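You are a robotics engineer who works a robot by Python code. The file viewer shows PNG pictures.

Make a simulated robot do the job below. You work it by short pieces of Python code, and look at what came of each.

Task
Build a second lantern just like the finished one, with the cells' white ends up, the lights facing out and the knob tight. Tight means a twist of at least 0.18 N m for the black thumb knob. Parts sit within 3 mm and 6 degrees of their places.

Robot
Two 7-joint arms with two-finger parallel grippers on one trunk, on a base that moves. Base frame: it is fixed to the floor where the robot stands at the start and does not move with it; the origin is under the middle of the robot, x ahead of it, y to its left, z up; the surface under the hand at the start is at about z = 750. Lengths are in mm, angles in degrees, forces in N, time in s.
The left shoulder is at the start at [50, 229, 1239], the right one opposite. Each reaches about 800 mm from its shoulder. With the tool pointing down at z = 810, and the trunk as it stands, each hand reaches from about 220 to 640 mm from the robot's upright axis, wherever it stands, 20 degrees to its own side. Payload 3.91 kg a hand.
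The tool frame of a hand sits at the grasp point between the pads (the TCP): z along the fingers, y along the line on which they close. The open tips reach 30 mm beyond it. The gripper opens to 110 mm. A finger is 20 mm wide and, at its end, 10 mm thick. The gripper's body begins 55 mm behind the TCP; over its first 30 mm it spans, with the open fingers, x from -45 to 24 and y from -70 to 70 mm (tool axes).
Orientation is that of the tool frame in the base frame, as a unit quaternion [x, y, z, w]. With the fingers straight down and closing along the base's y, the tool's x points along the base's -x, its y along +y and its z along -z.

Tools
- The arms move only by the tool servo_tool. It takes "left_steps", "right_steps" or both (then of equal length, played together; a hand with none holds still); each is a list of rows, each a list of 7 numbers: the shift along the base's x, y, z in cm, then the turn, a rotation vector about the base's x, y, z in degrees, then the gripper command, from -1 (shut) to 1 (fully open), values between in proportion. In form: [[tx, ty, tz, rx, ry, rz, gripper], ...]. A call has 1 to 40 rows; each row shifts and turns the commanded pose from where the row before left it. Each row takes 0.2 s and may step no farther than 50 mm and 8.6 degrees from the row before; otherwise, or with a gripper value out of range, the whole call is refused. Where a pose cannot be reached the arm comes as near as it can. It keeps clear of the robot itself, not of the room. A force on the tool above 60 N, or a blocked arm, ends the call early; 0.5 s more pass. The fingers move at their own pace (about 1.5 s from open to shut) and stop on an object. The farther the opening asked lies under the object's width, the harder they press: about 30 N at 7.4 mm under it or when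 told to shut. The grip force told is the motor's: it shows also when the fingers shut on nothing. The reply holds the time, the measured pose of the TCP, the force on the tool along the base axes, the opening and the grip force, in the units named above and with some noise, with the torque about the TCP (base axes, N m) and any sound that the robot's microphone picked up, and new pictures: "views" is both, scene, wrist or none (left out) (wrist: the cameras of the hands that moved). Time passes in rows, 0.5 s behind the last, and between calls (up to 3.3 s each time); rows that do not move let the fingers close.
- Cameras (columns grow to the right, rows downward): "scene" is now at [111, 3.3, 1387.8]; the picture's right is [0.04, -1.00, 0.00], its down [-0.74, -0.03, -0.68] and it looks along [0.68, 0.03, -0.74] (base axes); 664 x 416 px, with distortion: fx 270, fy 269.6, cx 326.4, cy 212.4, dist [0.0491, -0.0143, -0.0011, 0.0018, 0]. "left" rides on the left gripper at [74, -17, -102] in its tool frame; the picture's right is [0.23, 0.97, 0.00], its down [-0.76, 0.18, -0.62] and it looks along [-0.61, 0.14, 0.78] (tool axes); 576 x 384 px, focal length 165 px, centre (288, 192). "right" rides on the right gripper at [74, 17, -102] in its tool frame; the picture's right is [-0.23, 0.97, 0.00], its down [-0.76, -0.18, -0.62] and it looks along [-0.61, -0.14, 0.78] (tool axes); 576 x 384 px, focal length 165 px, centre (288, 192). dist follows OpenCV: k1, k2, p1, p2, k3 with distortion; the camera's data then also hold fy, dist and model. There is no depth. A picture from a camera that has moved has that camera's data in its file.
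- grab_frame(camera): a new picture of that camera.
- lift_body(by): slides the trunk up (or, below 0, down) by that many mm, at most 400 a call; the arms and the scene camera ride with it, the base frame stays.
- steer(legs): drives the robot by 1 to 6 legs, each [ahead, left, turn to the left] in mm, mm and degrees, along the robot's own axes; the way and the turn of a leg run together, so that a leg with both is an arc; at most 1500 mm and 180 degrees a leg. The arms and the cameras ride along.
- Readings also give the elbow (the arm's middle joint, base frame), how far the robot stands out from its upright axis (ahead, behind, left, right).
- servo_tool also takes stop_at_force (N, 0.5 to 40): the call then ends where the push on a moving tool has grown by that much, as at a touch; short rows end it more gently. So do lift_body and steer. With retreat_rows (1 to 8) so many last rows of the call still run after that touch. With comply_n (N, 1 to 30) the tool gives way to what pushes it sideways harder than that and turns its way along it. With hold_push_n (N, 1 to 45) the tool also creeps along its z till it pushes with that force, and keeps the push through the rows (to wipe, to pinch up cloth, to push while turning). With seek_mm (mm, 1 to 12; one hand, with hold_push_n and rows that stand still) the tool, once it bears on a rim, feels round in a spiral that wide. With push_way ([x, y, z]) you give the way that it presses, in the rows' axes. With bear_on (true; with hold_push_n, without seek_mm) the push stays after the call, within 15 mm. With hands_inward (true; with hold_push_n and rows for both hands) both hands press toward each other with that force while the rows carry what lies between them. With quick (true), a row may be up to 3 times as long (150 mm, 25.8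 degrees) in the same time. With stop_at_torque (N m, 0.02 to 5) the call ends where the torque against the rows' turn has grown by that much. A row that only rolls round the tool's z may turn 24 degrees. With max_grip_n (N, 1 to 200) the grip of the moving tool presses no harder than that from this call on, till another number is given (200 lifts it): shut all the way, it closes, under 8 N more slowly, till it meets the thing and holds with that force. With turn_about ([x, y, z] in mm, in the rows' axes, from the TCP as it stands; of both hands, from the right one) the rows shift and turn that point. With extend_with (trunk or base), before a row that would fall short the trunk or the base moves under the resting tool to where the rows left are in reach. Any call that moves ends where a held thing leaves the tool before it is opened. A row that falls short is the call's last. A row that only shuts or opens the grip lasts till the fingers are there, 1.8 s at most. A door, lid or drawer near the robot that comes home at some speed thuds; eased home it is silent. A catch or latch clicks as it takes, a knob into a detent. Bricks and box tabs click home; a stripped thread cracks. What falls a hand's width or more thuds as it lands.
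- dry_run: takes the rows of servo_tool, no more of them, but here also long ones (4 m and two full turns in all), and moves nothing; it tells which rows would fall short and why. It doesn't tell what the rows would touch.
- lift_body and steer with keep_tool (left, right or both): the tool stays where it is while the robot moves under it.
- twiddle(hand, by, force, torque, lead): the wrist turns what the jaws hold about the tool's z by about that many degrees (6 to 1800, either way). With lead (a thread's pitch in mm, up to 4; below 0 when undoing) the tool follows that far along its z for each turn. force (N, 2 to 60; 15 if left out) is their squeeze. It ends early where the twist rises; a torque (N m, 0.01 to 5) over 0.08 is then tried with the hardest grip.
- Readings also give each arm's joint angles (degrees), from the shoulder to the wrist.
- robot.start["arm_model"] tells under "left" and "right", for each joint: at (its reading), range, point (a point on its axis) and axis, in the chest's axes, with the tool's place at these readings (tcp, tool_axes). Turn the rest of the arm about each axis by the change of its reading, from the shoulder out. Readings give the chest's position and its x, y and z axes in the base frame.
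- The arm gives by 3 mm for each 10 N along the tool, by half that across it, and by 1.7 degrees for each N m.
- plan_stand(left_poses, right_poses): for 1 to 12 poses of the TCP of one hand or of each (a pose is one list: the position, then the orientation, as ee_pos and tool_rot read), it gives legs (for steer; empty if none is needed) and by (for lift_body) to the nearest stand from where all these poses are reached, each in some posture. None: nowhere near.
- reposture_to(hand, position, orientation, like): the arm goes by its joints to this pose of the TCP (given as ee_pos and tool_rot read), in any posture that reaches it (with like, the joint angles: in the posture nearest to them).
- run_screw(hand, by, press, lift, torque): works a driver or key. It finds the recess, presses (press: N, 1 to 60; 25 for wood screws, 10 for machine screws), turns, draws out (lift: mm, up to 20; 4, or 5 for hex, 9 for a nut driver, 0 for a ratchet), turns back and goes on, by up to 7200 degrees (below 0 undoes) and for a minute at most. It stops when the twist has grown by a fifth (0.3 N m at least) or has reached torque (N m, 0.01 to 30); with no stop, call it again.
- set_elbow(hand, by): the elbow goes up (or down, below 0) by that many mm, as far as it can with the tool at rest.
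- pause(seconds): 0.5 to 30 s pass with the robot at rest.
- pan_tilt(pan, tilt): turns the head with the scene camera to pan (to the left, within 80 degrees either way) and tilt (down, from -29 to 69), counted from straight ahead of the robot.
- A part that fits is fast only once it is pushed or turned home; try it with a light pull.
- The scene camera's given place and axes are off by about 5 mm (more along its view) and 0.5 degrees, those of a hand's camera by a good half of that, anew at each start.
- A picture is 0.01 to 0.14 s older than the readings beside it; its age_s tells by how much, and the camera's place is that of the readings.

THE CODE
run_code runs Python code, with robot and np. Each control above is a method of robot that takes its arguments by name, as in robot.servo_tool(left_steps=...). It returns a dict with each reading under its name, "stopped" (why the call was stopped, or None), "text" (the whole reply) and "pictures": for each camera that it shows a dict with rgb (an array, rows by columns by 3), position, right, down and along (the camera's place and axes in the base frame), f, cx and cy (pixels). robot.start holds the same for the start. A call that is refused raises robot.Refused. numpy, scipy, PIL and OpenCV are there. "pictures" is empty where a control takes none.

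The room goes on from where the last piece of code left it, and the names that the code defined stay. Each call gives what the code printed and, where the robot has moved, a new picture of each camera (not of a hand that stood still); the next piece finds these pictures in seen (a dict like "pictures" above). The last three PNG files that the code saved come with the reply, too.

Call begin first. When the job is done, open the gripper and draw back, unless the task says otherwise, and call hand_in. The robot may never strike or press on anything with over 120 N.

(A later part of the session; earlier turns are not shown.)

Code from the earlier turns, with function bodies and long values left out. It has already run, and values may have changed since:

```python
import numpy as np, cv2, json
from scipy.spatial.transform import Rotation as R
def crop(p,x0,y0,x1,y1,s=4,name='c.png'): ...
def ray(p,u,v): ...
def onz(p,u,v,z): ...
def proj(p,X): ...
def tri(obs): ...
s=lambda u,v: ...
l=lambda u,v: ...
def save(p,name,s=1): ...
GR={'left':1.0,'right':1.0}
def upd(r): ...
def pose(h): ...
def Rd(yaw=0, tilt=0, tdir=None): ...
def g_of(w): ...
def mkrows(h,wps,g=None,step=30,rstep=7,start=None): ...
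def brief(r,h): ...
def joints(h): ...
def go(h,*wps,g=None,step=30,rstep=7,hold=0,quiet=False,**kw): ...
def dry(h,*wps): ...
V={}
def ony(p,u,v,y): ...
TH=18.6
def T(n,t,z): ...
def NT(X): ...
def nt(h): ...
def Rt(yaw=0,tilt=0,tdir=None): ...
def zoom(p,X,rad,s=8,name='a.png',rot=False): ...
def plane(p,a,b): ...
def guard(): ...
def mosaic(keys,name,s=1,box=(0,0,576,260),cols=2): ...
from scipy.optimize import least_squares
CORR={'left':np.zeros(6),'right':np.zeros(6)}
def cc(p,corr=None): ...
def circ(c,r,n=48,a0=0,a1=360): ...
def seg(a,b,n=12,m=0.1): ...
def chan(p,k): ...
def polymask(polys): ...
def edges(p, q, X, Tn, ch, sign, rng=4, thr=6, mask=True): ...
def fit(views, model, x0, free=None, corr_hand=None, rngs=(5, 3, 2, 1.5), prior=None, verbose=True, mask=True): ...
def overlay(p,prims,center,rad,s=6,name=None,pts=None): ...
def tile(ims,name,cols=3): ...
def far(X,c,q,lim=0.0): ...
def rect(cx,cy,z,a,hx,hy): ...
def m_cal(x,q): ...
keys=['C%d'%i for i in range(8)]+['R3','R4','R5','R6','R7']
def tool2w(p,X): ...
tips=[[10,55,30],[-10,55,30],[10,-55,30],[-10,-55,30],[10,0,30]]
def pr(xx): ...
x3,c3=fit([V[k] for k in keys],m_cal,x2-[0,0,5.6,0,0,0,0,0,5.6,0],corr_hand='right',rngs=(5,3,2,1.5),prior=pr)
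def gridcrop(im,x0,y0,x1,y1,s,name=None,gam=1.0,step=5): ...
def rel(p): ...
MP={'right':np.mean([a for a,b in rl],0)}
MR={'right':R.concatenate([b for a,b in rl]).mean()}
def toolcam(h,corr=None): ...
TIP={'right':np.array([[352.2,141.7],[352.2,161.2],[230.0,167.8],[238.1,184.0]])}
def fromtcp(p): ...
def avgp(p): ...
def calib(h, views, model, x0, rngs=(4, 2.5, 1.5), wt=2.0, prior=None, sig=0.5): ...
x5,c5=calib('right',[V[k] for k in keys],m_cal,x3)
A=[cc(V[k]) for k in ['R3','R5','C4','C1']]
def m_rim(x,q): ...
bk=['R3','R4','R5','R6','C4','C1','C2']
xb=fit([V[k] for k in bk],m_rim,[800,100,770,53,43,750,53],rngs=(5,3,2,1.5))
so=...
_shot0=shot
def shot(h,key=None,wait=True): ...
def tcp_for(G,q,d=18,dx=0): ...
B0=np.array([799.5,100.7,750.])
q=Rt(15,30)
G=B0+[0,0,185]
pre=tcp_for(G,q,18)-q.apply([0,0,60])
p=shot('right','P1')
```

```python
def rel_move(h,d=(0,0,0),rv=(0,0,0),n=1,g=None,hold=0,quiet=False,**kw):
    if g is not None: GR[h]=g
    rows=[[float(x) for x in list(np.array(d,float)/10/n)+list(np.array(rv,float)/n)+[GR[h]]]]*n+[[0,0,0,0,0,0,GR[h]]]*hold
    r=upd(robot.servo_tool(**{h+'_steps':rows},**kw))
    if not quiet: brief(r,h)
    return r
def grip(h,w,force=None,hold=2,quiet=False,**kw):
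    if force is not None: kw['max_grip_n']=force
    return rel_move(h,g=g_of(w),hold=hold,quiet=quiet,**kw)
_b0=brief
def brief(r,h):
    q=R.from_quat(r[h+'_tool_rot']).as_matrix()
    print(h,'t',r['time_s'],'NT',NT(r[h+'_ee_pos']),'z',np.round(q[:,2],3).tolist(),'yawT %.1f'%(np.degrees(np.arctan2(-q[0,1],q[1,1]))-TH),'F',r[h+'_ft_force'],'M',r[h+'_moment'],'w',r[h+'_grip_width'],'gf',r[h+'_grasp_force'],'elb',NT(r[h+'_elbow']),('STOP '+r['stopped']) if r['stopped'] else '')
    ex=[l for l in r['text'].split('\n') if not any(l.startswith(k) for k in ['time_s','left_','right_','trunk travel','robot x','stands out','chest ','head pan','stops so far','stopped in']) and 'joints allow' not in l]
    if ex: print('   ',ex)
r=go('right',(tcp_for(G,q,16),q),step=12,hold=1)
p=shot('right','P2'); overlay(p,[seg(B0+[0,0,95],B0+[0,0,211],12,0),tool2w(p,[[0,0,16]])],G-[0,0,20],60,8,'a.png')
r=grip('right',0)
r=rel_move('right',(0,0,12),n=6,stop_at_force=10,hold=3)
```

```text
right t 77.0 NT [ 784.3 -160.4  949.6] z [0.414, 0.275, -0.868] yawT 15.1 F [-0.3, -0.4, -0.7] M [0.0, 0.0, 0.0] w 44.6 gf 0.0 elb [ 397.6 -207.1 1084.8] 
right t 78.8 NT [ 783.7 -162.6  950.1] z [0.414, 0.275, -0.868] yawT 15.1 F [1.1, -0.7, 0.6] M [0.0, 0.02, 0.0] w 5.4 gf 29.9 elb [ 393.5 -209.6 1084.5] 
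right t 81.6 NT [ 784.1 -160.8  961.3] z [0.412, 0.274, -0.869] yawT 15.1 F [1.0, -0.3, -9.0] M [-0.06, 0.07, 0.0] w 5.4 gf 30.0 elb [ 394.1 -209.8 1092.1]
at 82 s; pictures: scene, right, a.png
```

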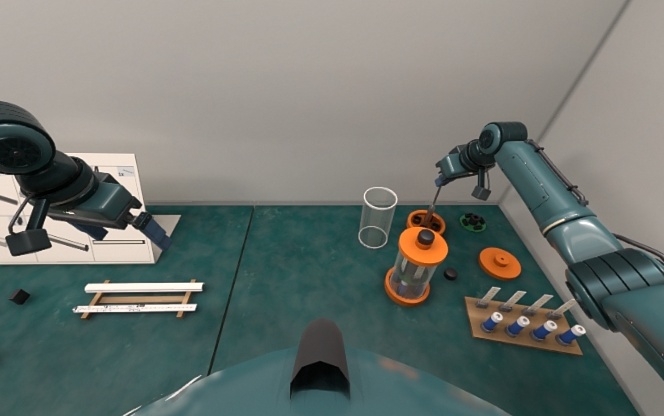

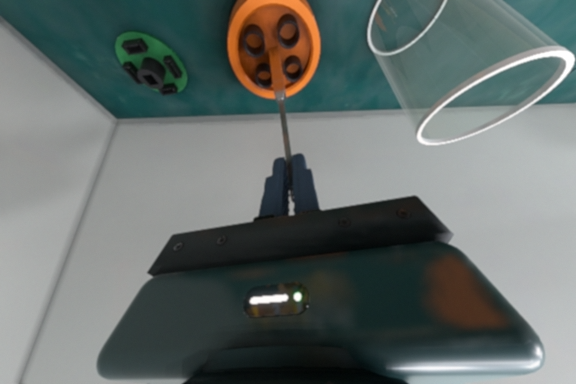

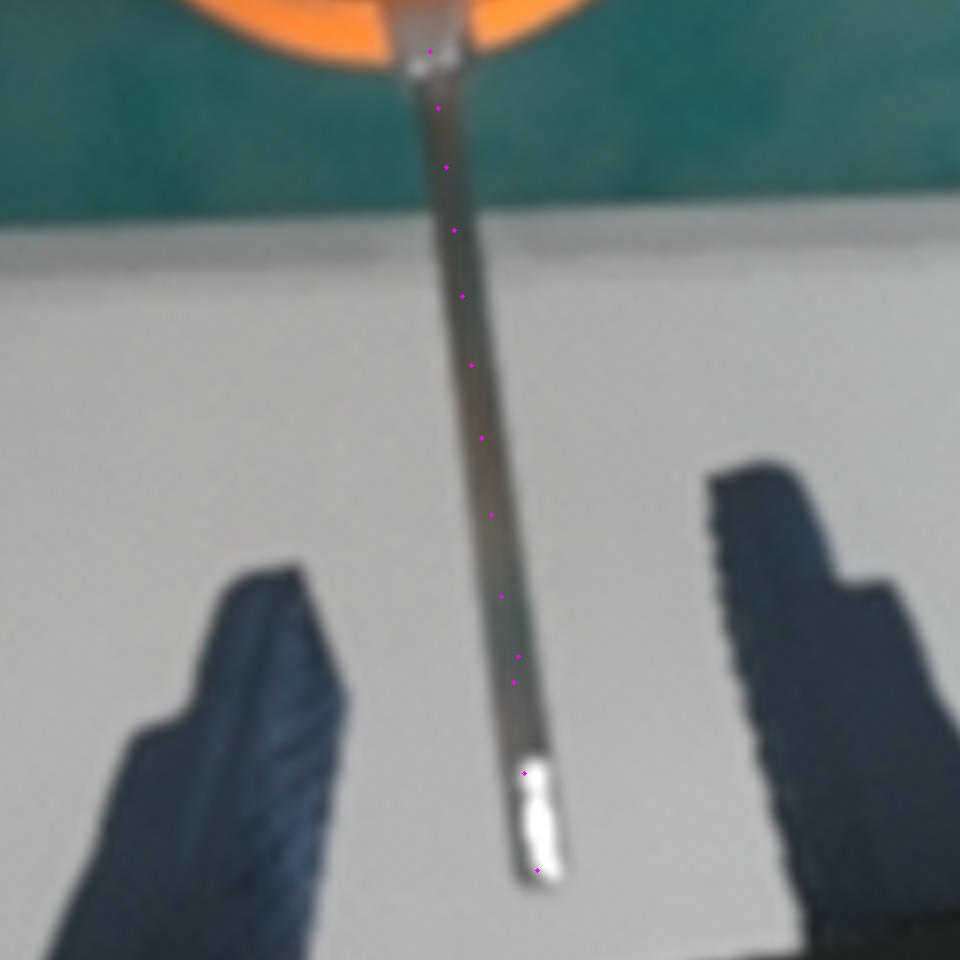

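```python
def fit_rim(views,c0,rngs=(6,4,2,1.5),**kw):
    def mm(x,q): return m_rim([x[0],x[1],x[2]+22,55.2,45.3,x[2],55],q)
    return fit(views,mm,c0,rngs=rngs,mask=kw.get('mask',True),verbose=kw.get('verbose',True))
for k in ['P1','P2']: print(k,fit_rim([V[k]],B0))
p=shot('right','P3'); print(fit_rim([p],B0+[0,0,11]))
r=upd(robot.pause(seconds=3)); brief(r,'right')
p=shot('right','P4'); print(fit_rim([p],B0+[0,0,11]))
tile([gridcrop(V[k]['rgb'],220,0,340,220,4,step=10) for k in ['P2','P3','P4']],'a.png',3)
```

```text
n/med: [(117, 0.22)]
P1 [800.52 100.63 752.98]
n/med: [(97, 0.57)]
P2 [799.53 102.51 751.85]
n/med: [(93, 0.49)]
[798.72 102.14 765.7 ]
right t 85.1 NT [ 784.7 -160.9  961.6] z [0.41, 0.273, -0.87] yawT 15.1 F [-0.3, 0.8, -8.1] M [-0.04, 0.02, 0.04] w 5.4 gf 30.0 elb [ 394.1 -209.8 1092.1] 
n/med: [(96, 0.54)]
[799.05 102.98 763.51]
at 86 s; pictures: scene, a.png
```

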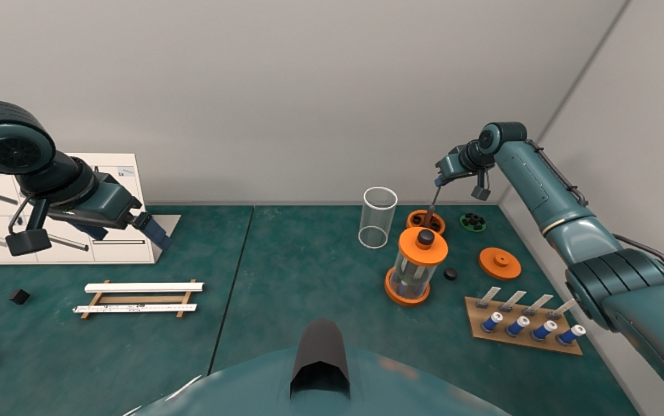

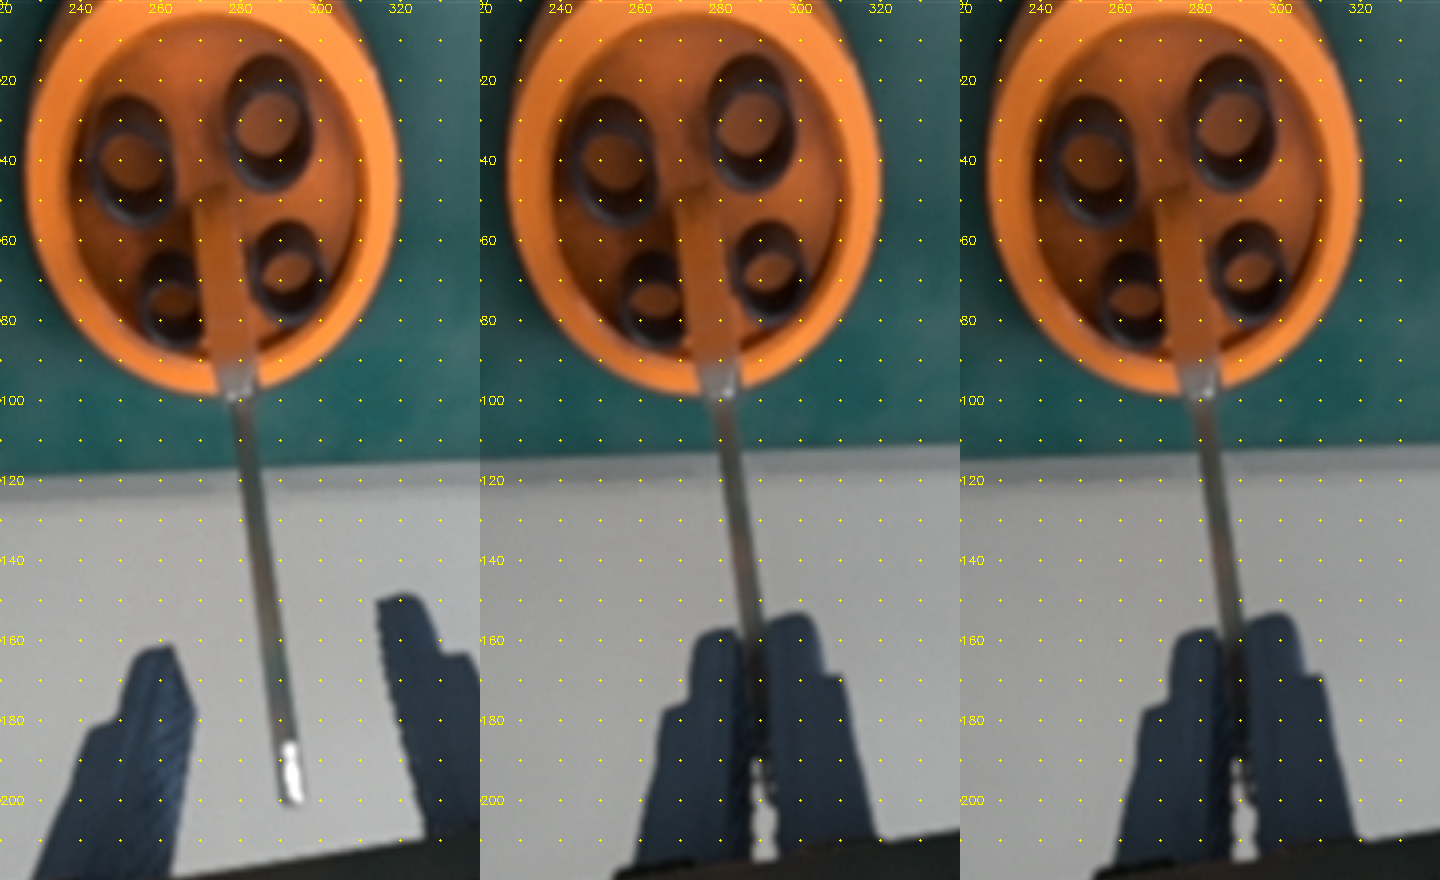

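```python
def smooth(h,p1,q1=None,n=None,vmax=25,start=None,**kw):
    p,q=pose(h) if start is None else start
    q1=q if q1 is None else q1
    dp=np.array(p1,float)-p; rv=np.degrees((q1*q.inv()).as_rotvec())
    if n is None: n=int(max(3,np.ceil(np.linalg.norm(dp)/vmax*1.57),np.ceil(np.linalg.norm(rv)/7*1.57)))
    s=np.diff((1-np.cos(np.linspace(0,np.pi,n+1)))/2)
    rows=[[float(x) for x in list(dp*k/10)+list(rv*k)+[GR[h]]] for k in s]
    quiet=kw.pop('quiet',False)
    for i in range(0,len(rows),40):
        r=upd(robot.servo_tool(**{h+'_steps':rows[i:i+40]},**kw))
        if r['stopped']: break
    if not quiet: brief(r,h)
    return r
A0=T(540,190,750)
q2=Rt(-9,30)
r=smooth('right',tcp_for(G,q,16)+[0,0,255],q)
if not r['stopped']:
    p=shot('right','P5'); print(fit_rim([p],B0+[0,0,255]))
    r=smooth('right',tcp_for(A0+[0,0,185+255],q2,16),q2)
if not r['stopped']:
    r=smooth('right',tcp_for(A0+[0,0,185+15],q2,16),q2)
```

```text
right t 89.2 NT [ 782.9 -162.5 1203.4] z [0.42, 0.277, -0.864] yawT 15.2 F [0.3, 0.5, -7.8] M [-0.06, 0.07, 0.02] w 5.4 gf 30.1 elb [ 440.  -207.8 1199.9] 
n/med: [(94, 0.46)]
[ 800.97  101.73 1003.3 ]
right t 95.6 NT [ 530.5  193.9 1203.6] z [0.492, 0.088, -0.866] yawT -8.9 F [-0.2, 1.1, -8.1] M [-0.02, 0.08, -0.02] w 5.4 gf 29.5 elb [ 455.9  -92.5 1346.9] 
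right t 99.0 NT [532.2 190.2 963.5] z [0.49, 0.077, -0.868] yawT -9.3 F [0.0, -0.7, -7.0] M [0.0, 0.08, -0.05] w 5.4 gf 30.3 elb [ 473.4  -74.2 1225.3]
at 99 s; pictures: scene, right
```

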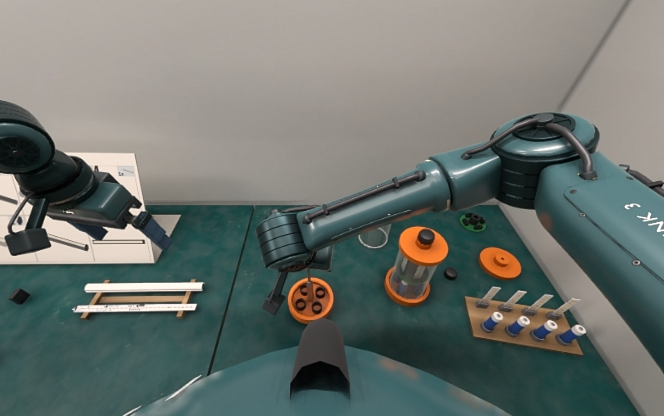

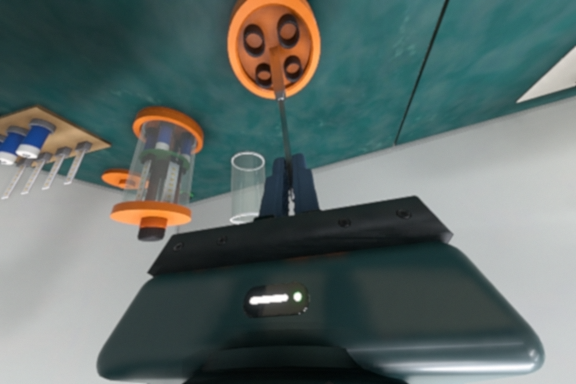

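```python
r=rel_move('right',(0,0,-20),n=20,stop_at_force=6)
r=upd(robot.pause(seconds=0.5)); brief(r,'right')
```

```text
right t 103.1 NT [532.  190.5 949.6] z [0.496, 0.081, -0.865] yawT -9.3 F [0.7, 1.0, -4.8] M [0.02, 0.02, -0.04] w 5.4 gf 30.0 elb [ 472.7  -74.3 1218.3] STOP stopped in row 18 (right hand): the force on the tool changed by as much as was asked; the commanded pose now lies on the row's line, as far along as the tool got
right t 103.6 NT [532.1 190.4 949.6] z [0.495, 0.081, -0.865] yawT -9.2 F [1.1, 1.2, -6.9] M [0.07, 0.0, 0.0] w 5.4 gf 30.0 elb [ 472.7  -74.3 1218.3]
at 104 s; pictures: scene, right
```

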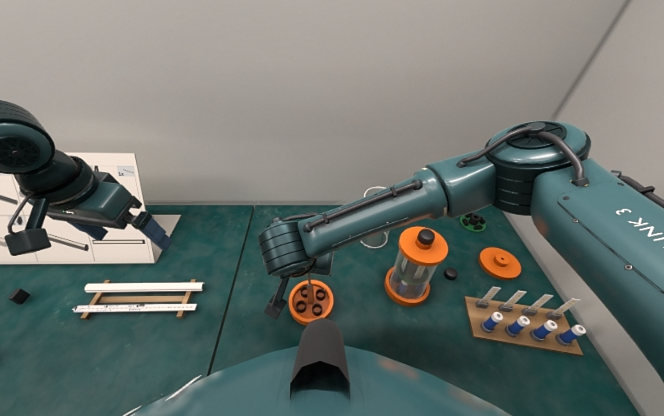

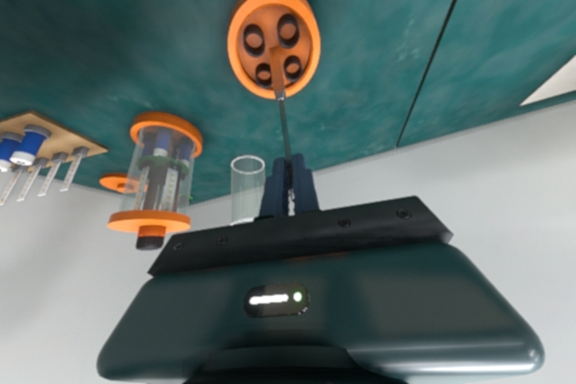

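```python
r=rel_move('right',(0,0,-1.5),n=2,hold=3)
r=grip('right',50)
pp,qq=pose('right')
r=go('right',(pp-qq.apply([0,0,50]),qq),step=15)
def near(yaw,tilt,dist,z,lat=0,C=None):
    C=A0 if C is None else C
    a=np.radians(yaw+TH); u=np.array([np.cos(a),np.sin(a),0]); w=np.array([-u[1],u[0],0])
    return (np.array([C[0],C[1],z])-u*dist+w*lat,Rt(yaw,tilt))
W=[near(10,30,70,940),near(35,30,60,880),near(35,30,50,835),near(35,50,70,860),near(0,35,55,840),near(70,35,55,850)]
dry('right',*W)
for i,w in enumerate(W):
    r=go('right',w,g=1)
    if r['stopped']: break
    shot('right','D%d'%i)
mosaic(['D%d'%i for i in range(6)],'a.png',1.2)
```

```text
right t 104.7 NT [531.9 190.4 949.6] z [0.497, 0.081, -0.864] yawT -9.3 F [1.5, 0.2, -2.5] M [0.0, 0.02, 0.01] w 5.4 gf 29.9 elb [ 472.7  -74.3 1218.3] 
right t 107.7 NT [531.7 189.2 948.7] z [0.492, 0.079, -0.867] yawT -9.4 F [-0.3, -0.2, 0.4] M [-0.02, 0.01, -0.01] w 50.1 gf 0.1 elb [ 473.5  -76.7 1214.3] 
right t 108.9 NT [507.3 194.3 990.1] z [0.492, 0.081, -0.867] yawT -9.3 F [0.1, -0.3, 0.5] M [-0.02, -0.01, 0.0] w 50.1 gf 0.0 elb [ 475.2  -72.8 1232.7] 
every row is in reach
right t 110.1 NT [471.8 177.9 938.2] z [0.439, 0.24, -0.866] yawT 10.2 F [-0.3, -0.3, 0.1] M [-0.03, 0.03, -0.02] w 110.0 gf 0.0 elb [ 469.7  -99.2 1217.5] 
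right t 111.9 NT [491.  156.  881.4] z [0.302, 0.401, -0.865] yawT 34.9 F [-0.4, -1.4, 0.4] M [-0.03, 0.0, 0.03] w 110.0 gf 0.0 elb [ 463.  -144.1 1211.2] 
right t 113.6 NT [498.2 161.7 836.9] z [0.292, 0.406, -0.866] yawT 35.3 F [-0.4, -0.3, -0.1] M [0.02, -0.02, -0.05] w 110.0 gf 0.0 elb [ 461.  -136.8 1177. ] 
right t 115.1 NT [483.9 148.8 861. ] z [0.452, 0.617, -0.644] yawT 35.0 F [0.0, -0.8, 0.1] M [-0.06, -0.01, -0.01] w 110.0 gf 0.0 elb [ 429.2 -186.9 1134. ] 
right t 117.1 NT [484.3 191.8 839.6] z [0.55, 0.18, -0.815] yawT -0.2 F [0.2, -0.3, 0.8] M [0.01, -0.02, -0.04] w 110.0 gf 0.0 elb [ 430.3  -91.3 1083.5] 
right t 120.0 NT [522.8 136.3 849.2] z [0.016, 0.577, -0.817] yawT 69.9 F [-0.2, -0.1, 0.3] M [-0.05, -0.03, -0.01] w 110.0 gf 0.0 elb [ 457.9 -170.5 1222. ]
at 121 s; pictures: scene, right, a.png
```

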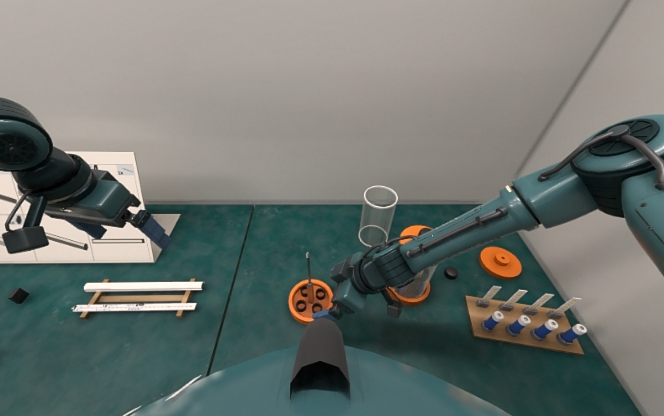

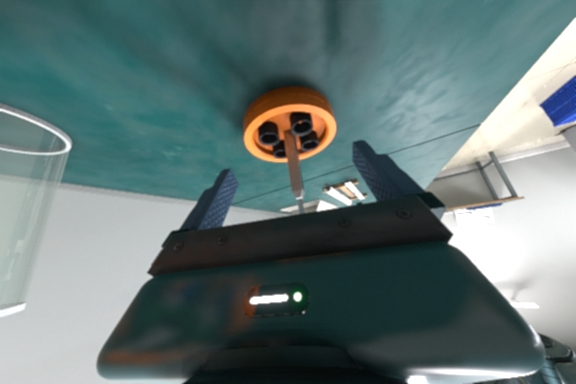

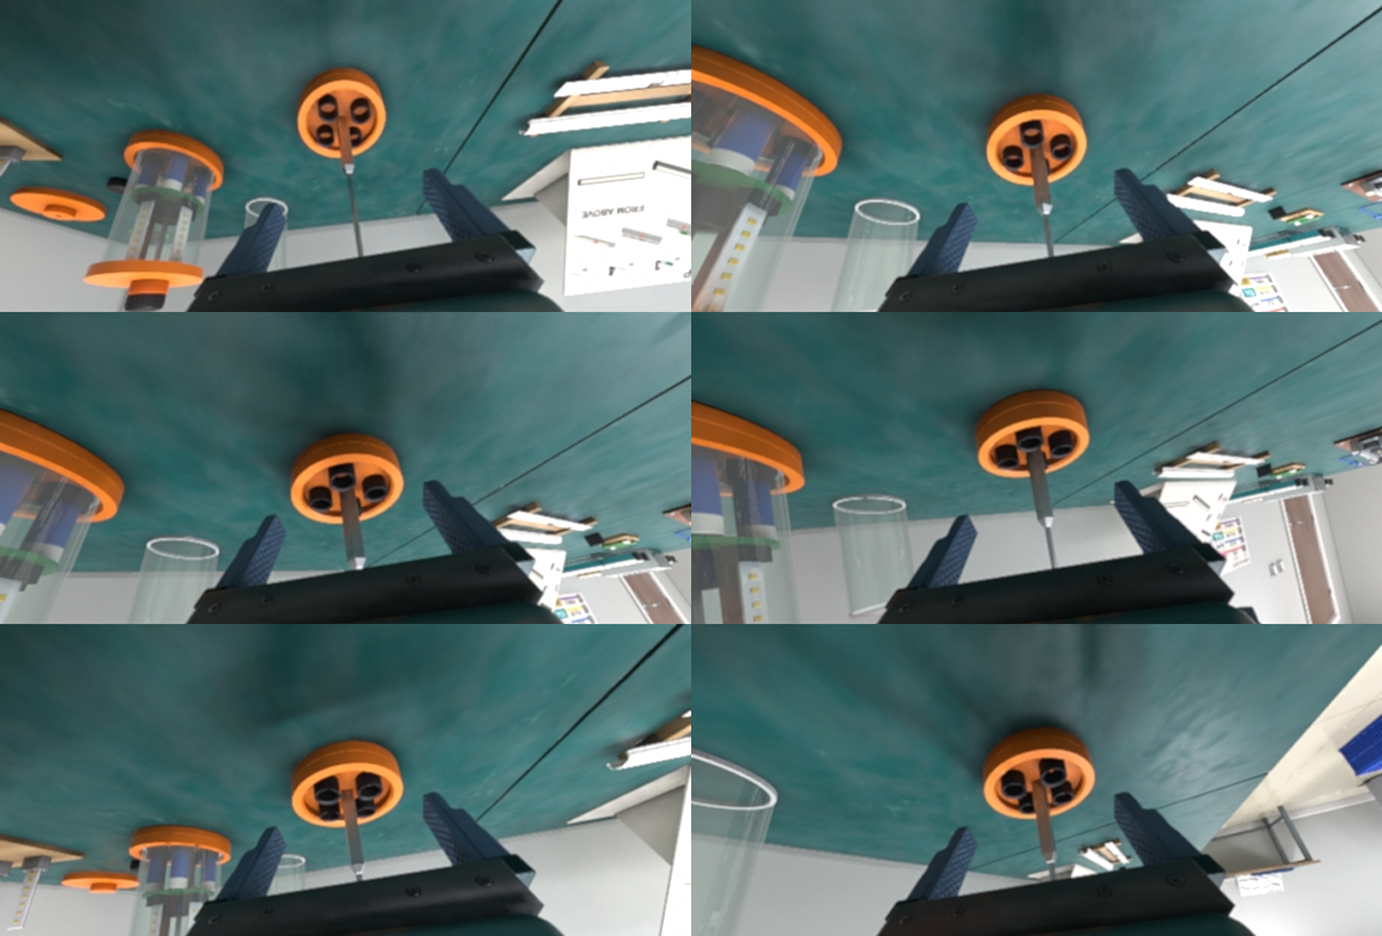

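```python
r=go('right',(T(460,120,880),Rt(30,25)),(T(420,40,900),Rt(0,15)),(T(420,-100,910),Rt(0,10))); guard()
WL=[near(-40,20,110,1000),near(-55,30,70,920),near(-55,30,55,840),near(-55,55,75,870),near(-10,30,60,850),near(-100,30,60,850),near(-140,25,70,900)]
dry('left',*WL)
for i,w in enumerate(WL):
    r=go('left',w,g=1)
    if r['stopped']: break
    p=_shot0('left','E%d'%i)
mosaic(['E%d'%i for i in range(7)],'a.png',1.2)
```

```text
right t 124.2 NT [ 417.8 -100.4  909. ] z [0.156, 0.058, -0.986] yawT 0.1 F [0.8, -0.3, 0.7] M [-0.02, -0.03, -0.01] w 110.0 gf 0.1 elb [ 292.3 -356.  1225.5] 
elbow lowered [ 292.3 -356.  1225.5] [ 258.1 -360.4 1172.4]
every row is in reach
left t 127.9 NT [ 456.9  261.4 1000.3] z [0.314, -0.123, -0.941] yawT -39.9 F [-0.1, 0.5, -0.4] M [-0.02, 0.01, 0.04] w 110.1 gf 0.0 elb [ 363.3  595.2 1130. ] 
left t 129.7 NT [497.2 247.1 920.5] z [0.402, -0.296, -0.866] yawT -55.2 F [0.3, 0.0, 0.0] M [0.02, 0.0, 0.02] w 110.1 gf 0.2 elb [ 336.1  602.3 1105.4] 
left t 131.2 NT [509.1 234.6 836.8] z [0.406, -0.303, -0.862] yawT -55.1 F [-0.3, 0.0, -0.1] M [0.02, 0.01, -0.02] w 110.1 gf 0.0 elb [ 333.6  583.7 1068.8] 
left t 133.0 NT [497.3 250.6 873.4] z [0.661, -0.487, -0.572] yawT -55.1 F [0.4, -0.6, -0.2] M [0.02, 0.0, 0.0] w 110.1 gf 0.2 elb [ 266.6  626.3 1075.2] 
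left t 135.6 NT [479.4 200.3 849.2] z [0.495, 0.079, -0.865] yawT -9.7 F [-0.8, -0.1, -0.1] M [0.01, -0.01, -0.01] w 110.1 gf 0.1 elb [262.4 487.6 968. ] 
left t 139.0 NT [550.1 248.5 850.4] z [0.07, -0.499, -0.864] yawT -100.2 F [0.3, 0.6, 0.9] M [-0.01, 0.02, 0.01] w 110.1 gf 0.0 elb [ 357.8  553.1 1066.2] 
left t 141.1 NT [594.7 234.9 899. ] z [-0.219, -0.364, -0.905] yawT -140.2 F [0.4, -0.3, 0.3] M [-0.04, 0.02, -0.05] w 110.1 gf 0.1 elb [ 429.5  476.  1108.7]
at 142 s; pictures: scene, right, left, a.png
```

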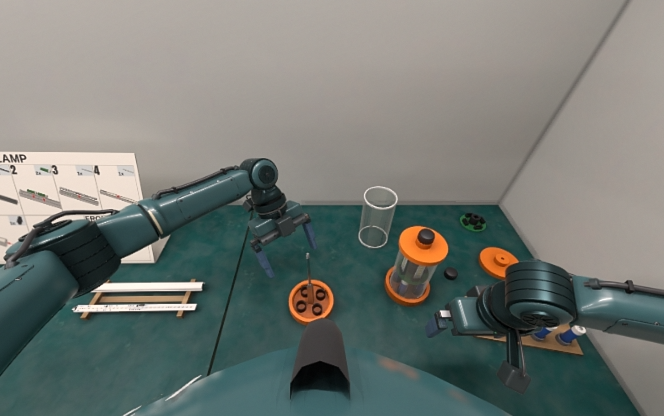

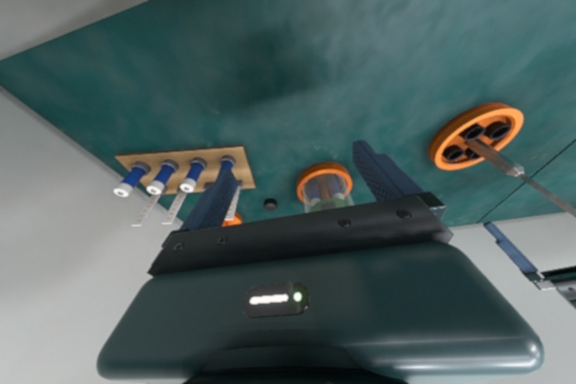

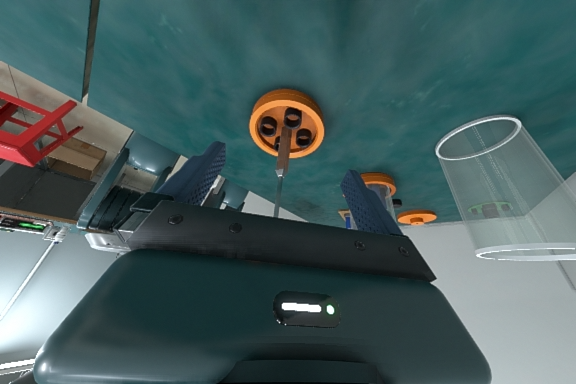

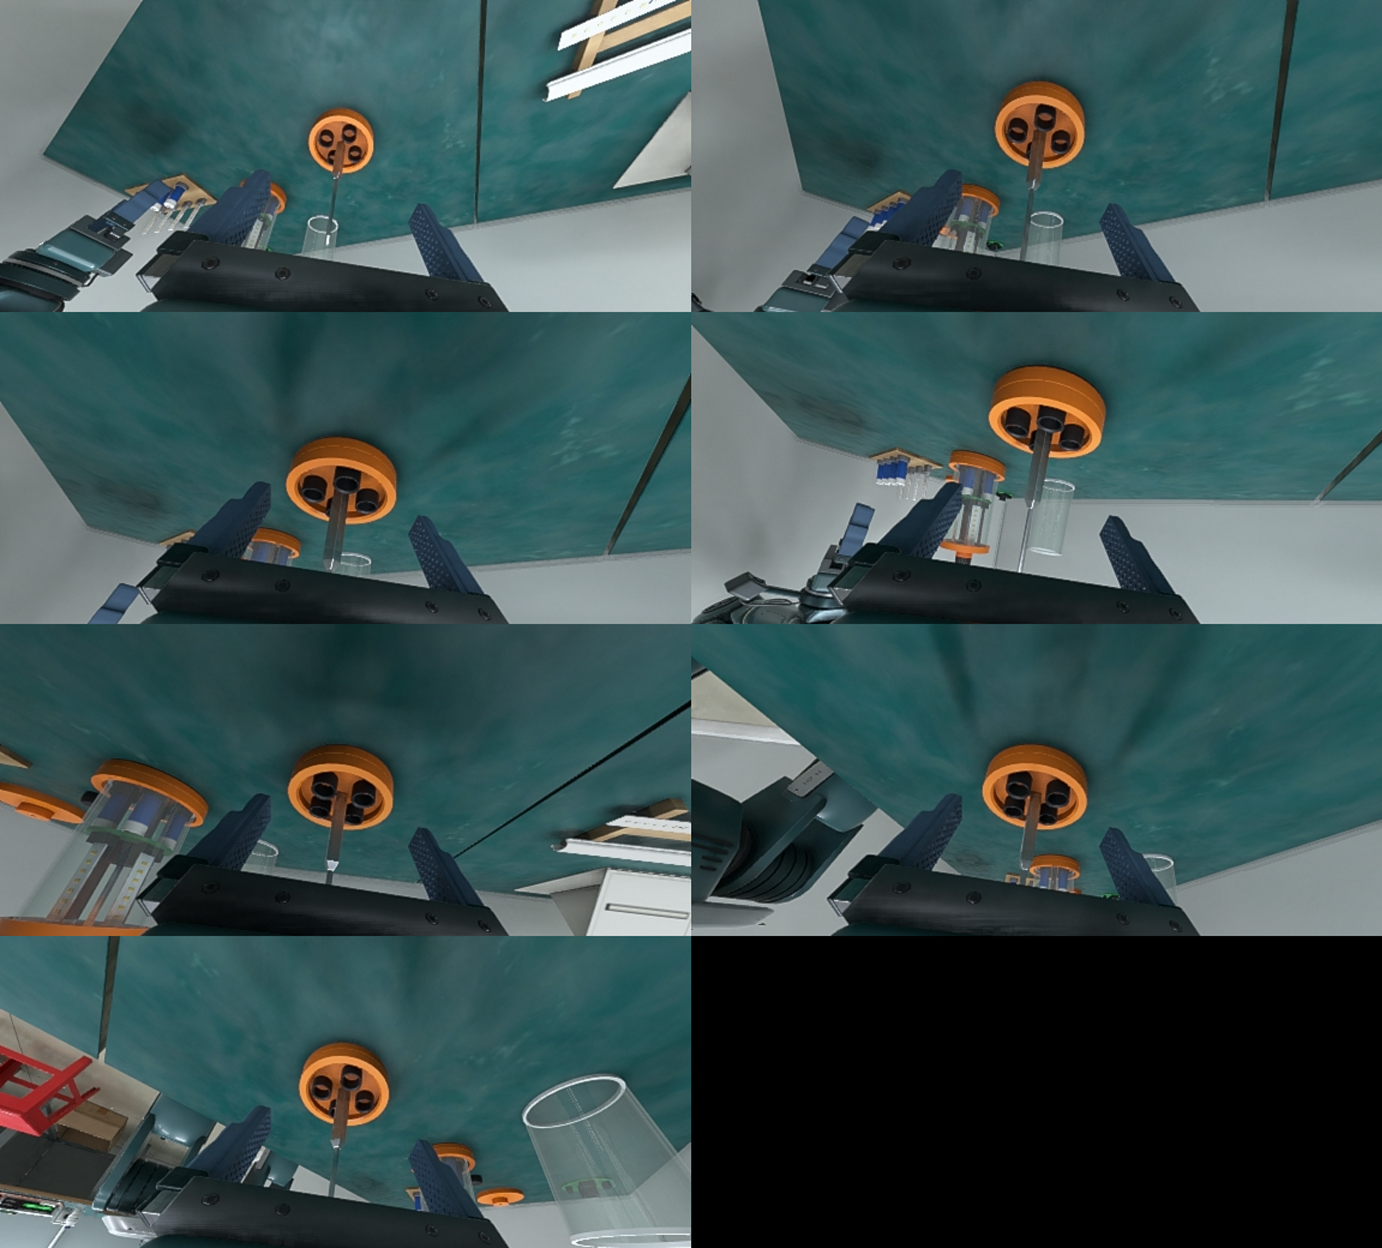

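```python
r=upd(robot.set_elbow(hand='right',by=-140)); nt('right')
ek=['E%d'%i for i in range(7)]
rl=[rel(V[k]) for k in ek]
MP['left']=np.mean([a for a,b in rl],0); MR['left']=R.concatenate([b for a,b in rl]).mean()
print(np.array([a for a,b in rl]).T,MP['left'])
for k in ek: avgp(V[k])
print(proj(toolcam('left'),tips[:4]))
tile([gridcrop(V['E0']['rgb'],195,130,245,180,12,gam=0.6),gridcrop(V['E3']['rgb'],325,155,375,205,12,gam=0.6),gridcrop(V['E2']['rgb'],195,130,245,180,12,gam=0.6),gridcrop(V['E1']['rgb'],325,155,375,205,12,gam=0.6)],'a.png',2)
tile([gridcrop(V['E2']['rgb'],235,100,335,220,7,gam=0.6,step=10),gridcrop(V['E4']['rgb'],235,100,335,220,7,gam=0.6,step=10)],'b.png',2)
```

```text
right NT tcp [ 418.  -101.4  910. ] elbow [ 170.2 -297.5 1023.7] J [-3.3, 46.9, -18.7, 135.7, 37.8, -99.6, 43.0]
[[  73.7    73.75   72.99   74.16   74.74   73.73   73.53]
 [ -18.97  -18.12  -18.42  -20.41  -18.25  -17.07  -16.02]
 [-103.6  -101.21 -101.7  -101.72 -101.92 -101.92 -102.09]] [  73.8   -18.18 -102.02]
[[349.6  169.42]
 [340.48 186.4 ]
 [227.05 143.22]
 [226.97 164.11]]
at 144 s; pictures: scene, a.png, b.png
```

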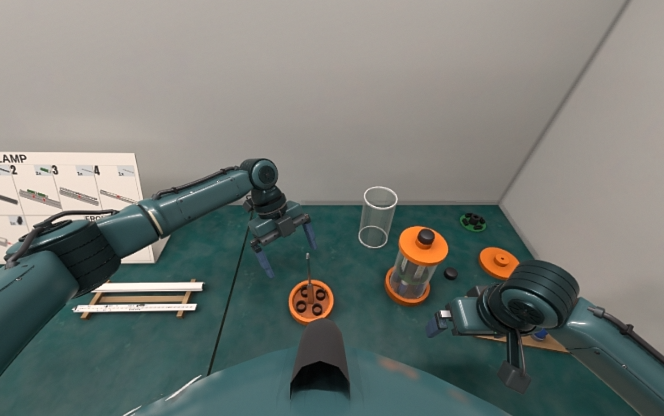

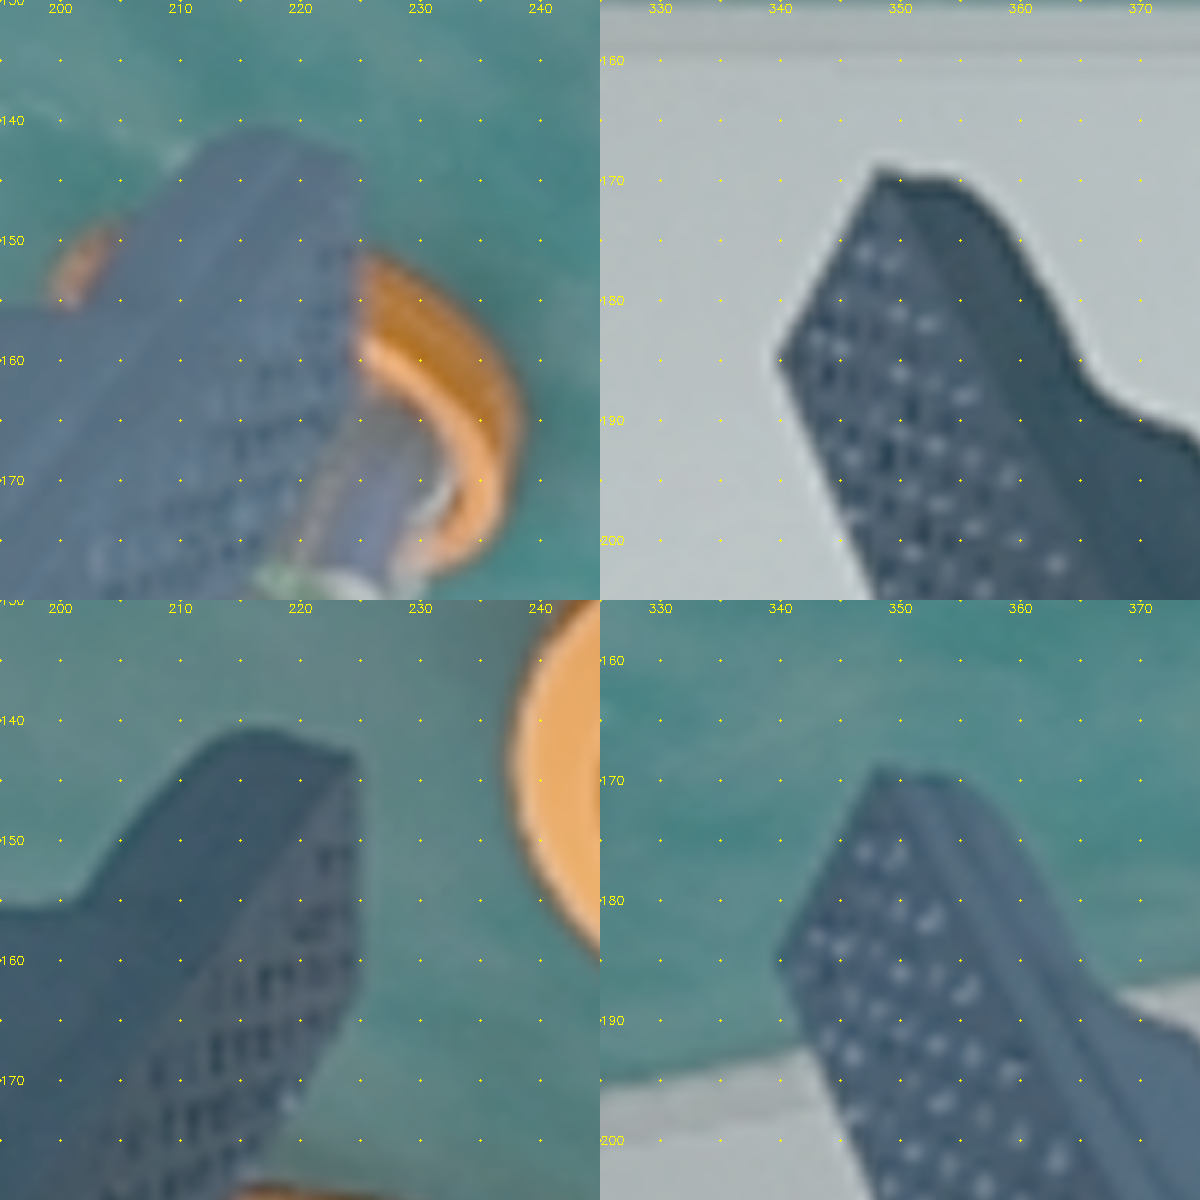

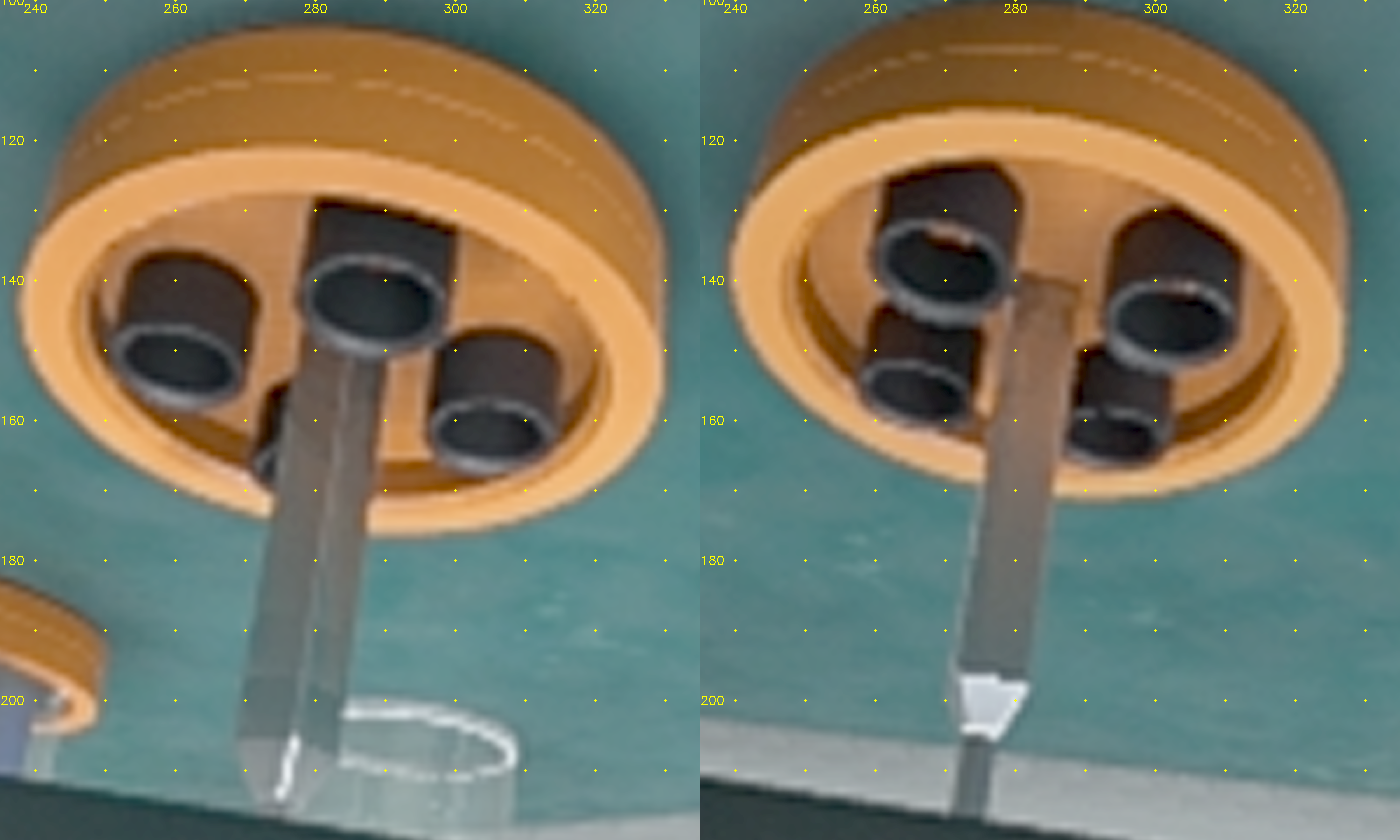

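```python
TIP['left']=np.array([[348.0,168.7],[339.7,185.0],[224.8,142.8],[225.0,162.7]])
def sil(c,r,z0,z1,q,n=8,m=0.1):
    # two silhouette lines of an upright cylinder, directed so that the body is 'inside'
    c=np.array([c[0],c[1],0.]); d=c-q['position']; d[2]=0; D=np.linalg.norm(d); d/=D; w=np.array([-d[1],d[0],0])
    s_=r/D; k=np.sqrt(1-s_*s_)
    a=c+r*(k*w-s_*d); b=c+r*(-k*w-s_*d)
    return [seg(a+[0,0,z1],a+[0,0,z0],n,m),seg(b+[0,0,z0],b+[0,0,z1],n,m)]
def vis_cyl(X,q,occ):
    # X not hidden behind upright cylinders (c,r,z0,z1)
    ok=np.ones(len(X),bool); o=q['position']; d=X-o
    for c,r,z0,z1 in occ:
        f=o[:2]-np.array(c[:2]); a=(d[:,:2]**2).sum(1); b=2*d[:,:2]@f; cq=f@f-r*r; disc=b*b-4*a*cq
        sq=np.sqrt(np.maximum(disc,0)); t0=(-b-sq)/(2*a); t1=np.minimum((-b+sq)/(2*a),0.985)
        za=o[2]+d[:,2]*np.maximum(t0,0); zb=o[2]+d[:,2]*t1
        ok&=~((disc>0)&(t1>np.maximum(t0,0))&(np.minimum(za,zb)<z1)&(np.maximum(za,zb)>z0))
    return ok
def sockets(x): return [np.array([x[0]+x[8]*np.cos(np.radians(x[2]+90*i)),x[1]+x[8]*np.sin(np.radians(x[2]+90*i)),x[9]]) for i in range(4)]
def m_base(x,q,filled=(),top=True):
    # x: cx,cy,ang, zrim,Rout,Rin,zbot,Rbot, Rs,zs,rs, rrod
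    c=np.array([x[0],x[1],x[3]]); so=sockets(x)
    occ=[(c,8.5,760,847),(c,4.5,840,965)]+[(s_,x[10]+1,760,x[9]+(55 if i in filled else 0.5)) for i,s_ in enumerate(so)]
    X,Tn=circ(c,x[4],60); v=vis_cyl(X,q,occ); out=[(X,Tn,'R',1,15,far(X,c,q,0.0)&v),(X,Tn,'G',1,8,~far(X,c,q,-0.4)&v)]
    X,Tn=circ(c,x[5],60); out.append((X,Tn,'G',-1,8,~far(X,c,q,0.0)&vis_cyl(X,q,occ)))
    cb=[x[0],x[1],x[6]]; X,Tn=circ(cb,x[7],60); out.append((X,Tn,'RG',1,10,~far(X,cb,q,-0.5)))
    for i,s_ in enumerate(so):
        oc=[o for j,o in enumerate(occ) if j!=i+2]
        if i not in filled:
            X,Tn=circ(s_,x[10],24); out.append((X,Tn,'RB',-1,14,far(X,s_,q,-0.1)&vis_cyl(X,q,oc)))
        for X,Tn in sil(s_,x[10],x[9]-8,x[9],q,4): out.append((X,Tn,'RB',-1,14,vis_cyl(X,q,oc)&(np.hypot(*(onzX(q,X,x[3])-c)[:,:2].T)<x[5]-1)))
    if top:
        for X,Tn in sil(c,x[11],855,950,q,14): out.append((X,Tn,'Y',-1,6))
    return out
def onzX(q,X,z):
    o=q['position']; d=X-o; return o+d*((z-o[2])/d[:,2])[:,None]
dk=['D%d'%i for i in range(6)]
xa=np.array([A0[0],A0[1],53.6,772,55,45,750,55,27.5,776,10.5,3.0])
xa=fit([V[k] for k in dk],m_base,xa,free=[0,1,2],rngs=(5,3,2)); print(xa)
def calib2(sets,rngs=(3,2,1.5),wt=1.0,sig=0.6,prior=None):
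    # sets: list of (views,model,x0)
    xs=[np.array(s_[2],float) for s_ in sets]; ns=np.cumsum([0]+[len(x) for x in xs]); allv=[(i,p) for i,s_ in enumerate(sets) for p in s_[0]]
    y=np.r_[np.concatenate(xs),CORR['left'],CORR['right'],np.zeros(3*len(allv))]; N=ns[-1]
    def un(y): return [y[ns[i]:ns[i+1]] for i in range(len(sets))],{'left':y[N:N+6],'right':y[N+6:N+12]},y[N+12:].reshape(-1,3)
    def cam(p,C,d): q=cc(p,C[p['hand']]); q['position']=q['position']+d; return q
    for rng in rngs:
        xs,C,D=un(y);E=[]
        for (i,p),d in zip(allv,D):
            q=cam(p,C,d);L_=[]
            for m in sets[i][1](xs[i],q):
                e,n_,ok=edges(p,q,m[0],m[1],m[2],m[3],rng,m[4]); L_.append((e,n_,ok&m[5] if len(m)>5 else ok))
            E.append(L_)
        def one(j,y):
            xs,C,D=un(y); i,p=allv[j]; q=cam(p,C,D[j])
            return np.concatenate([(((proj(q,m[0])-e)*n_).sum(1))[ok] for m,(e,n_,ok) in zip(sets[i][1](xs[i],q),E[j])])
        def ext(y):
            xs,C,D=un(y); o=[D.ravel()/sig]
            for h in C: o+=[C[h]/[4,4,4,.5,.5,.5],(proj(toolcam(h,C[h]),tips[:4])-TIP[h]).ravel()*wt]
            if prior: o.append(prior(xs))
            return np.concatenate(o)
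        for it in range(3):
            H=np.zeros((len(y),len(y)));g=np.zeros(len(y))
            def acc(f,idx,rob):
                r0=f(y);J=np.zeros((len(r0),len(y)))
                for k in idx: y2=y.copy();y2[k]+=1e-3;J[:,k]=(f(y2)-r0)/1e-3
                w=1/(1+(r0/0.4)**2)/0.5**2 if rob else np.ones(len(r0))
                return J.T@(J*w[:,None]),J.T@(r0*w)
            for j,(i,p) in enumerate(allv):
                o=N+(0 if p['hand']=='left' else 6)
                a,b=acc(lambda y:one(j,y),list(range(ns[i],ns[i+1]))+list(range(o,o+6))+list(range(N+12+3*j,N+15+3*j)),True);H+=a;g+=b
            a,b=acc(ext,range(len(y)),False);H+=a;g+=b
            y=y-np.linalg.solve(H+1e-6*np.eye(len(y)),g)
    xs,C,D=un(y)
    print([round(float(np.median(abs(one(j,y)))),2) for j in range(len(allv))]);print(D.T)
    for h in C: print(h,C[h],(proj(toolcam(h,C[h]),tips[:4])-TIP[h]).ravel())
    return xs,C
xs,C=calib2([([V[k] for k in dk+ek],m_base,xa),([V[k] for k in keys],m_cal,x5)],rngs=(4,2.5,1.5))
print(xs)
```

```text
n/med: [(175, 0.88), (160, 0.6), (150, 0.61), (153, 0.86), (157, 0.94), (153, 0.7)]
[454.41 352.36  54.73 772.    55.    45.   750.    55.    27.5  776.    10.5    3.  ]
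[0.18, 0.19, 0.14, 0.13, 0.2, 0.15, 0.12, 0.12, 0.13, 0.13, 0.1, 0.09, 0.09, 0.13, 0.13, 0.11, 0.11, 0.14, 0.11, 0.1, 0.09, 0.06, 0.06, 0.09, 0.08, 0.09]
[[ 0.94  0.06 -0.19  0.07 -0.18 -0.78 -0.46  0.76  0.13 -0.33  0.47  0.2  -0.69  0.13  1.12 -0.01  0.06 -0.33 -0.43  0.01 -0.08  0.02 -0.21 -0.71
   0.65 -0.2 ]
 [ 0.19 -0.28 -0.01  0.09 -0.88 -0.38 -0.25 -0.26  0.18  0.4   0.13  0.83  0.24  0.25  0.7  -0.11 -0.6   0.45 -0.54  0.59 -0.49 -0.28 -0.59  0.35
   0.43 -0.15]
 [ 0.29 -0.33  0.06 -0.37 -0.39  0.45 -0.61 -0.09  0.27 -0.32  0.73  0.1   0.21 -0.02  0.16 -0.22 -0.17 -0.44  0.22  0.08  0.46  0.35  0.24 -0.05
   0.24 -0.86]]
left [ 1.55 -0.04 -1.39 -0.51 -0.06  0.15] [-0.43 -0.7  -1.03 -0.12  0.89 -0.46  0.84  0.37]
right [-1.6   2.34 -2.88  0.05 -0.25  0.03] [-1.5  -0.55 -1.47  0.69  0.16 -0.45  0.8   0.2 ]
[array([452.43, 350.53,  52.  , 774.75,  55.06,  46.52, 752.52,  54.64,  27.95, 778.39,  11.8 ,   2.7 ]), array([ 564.16, -127.39,  757.43,    9.01,   50.24,  110.01,  734.18, -103.97,  761.36,   50.89])]
at 144 s; pictures: none, as the robot has not moved
```

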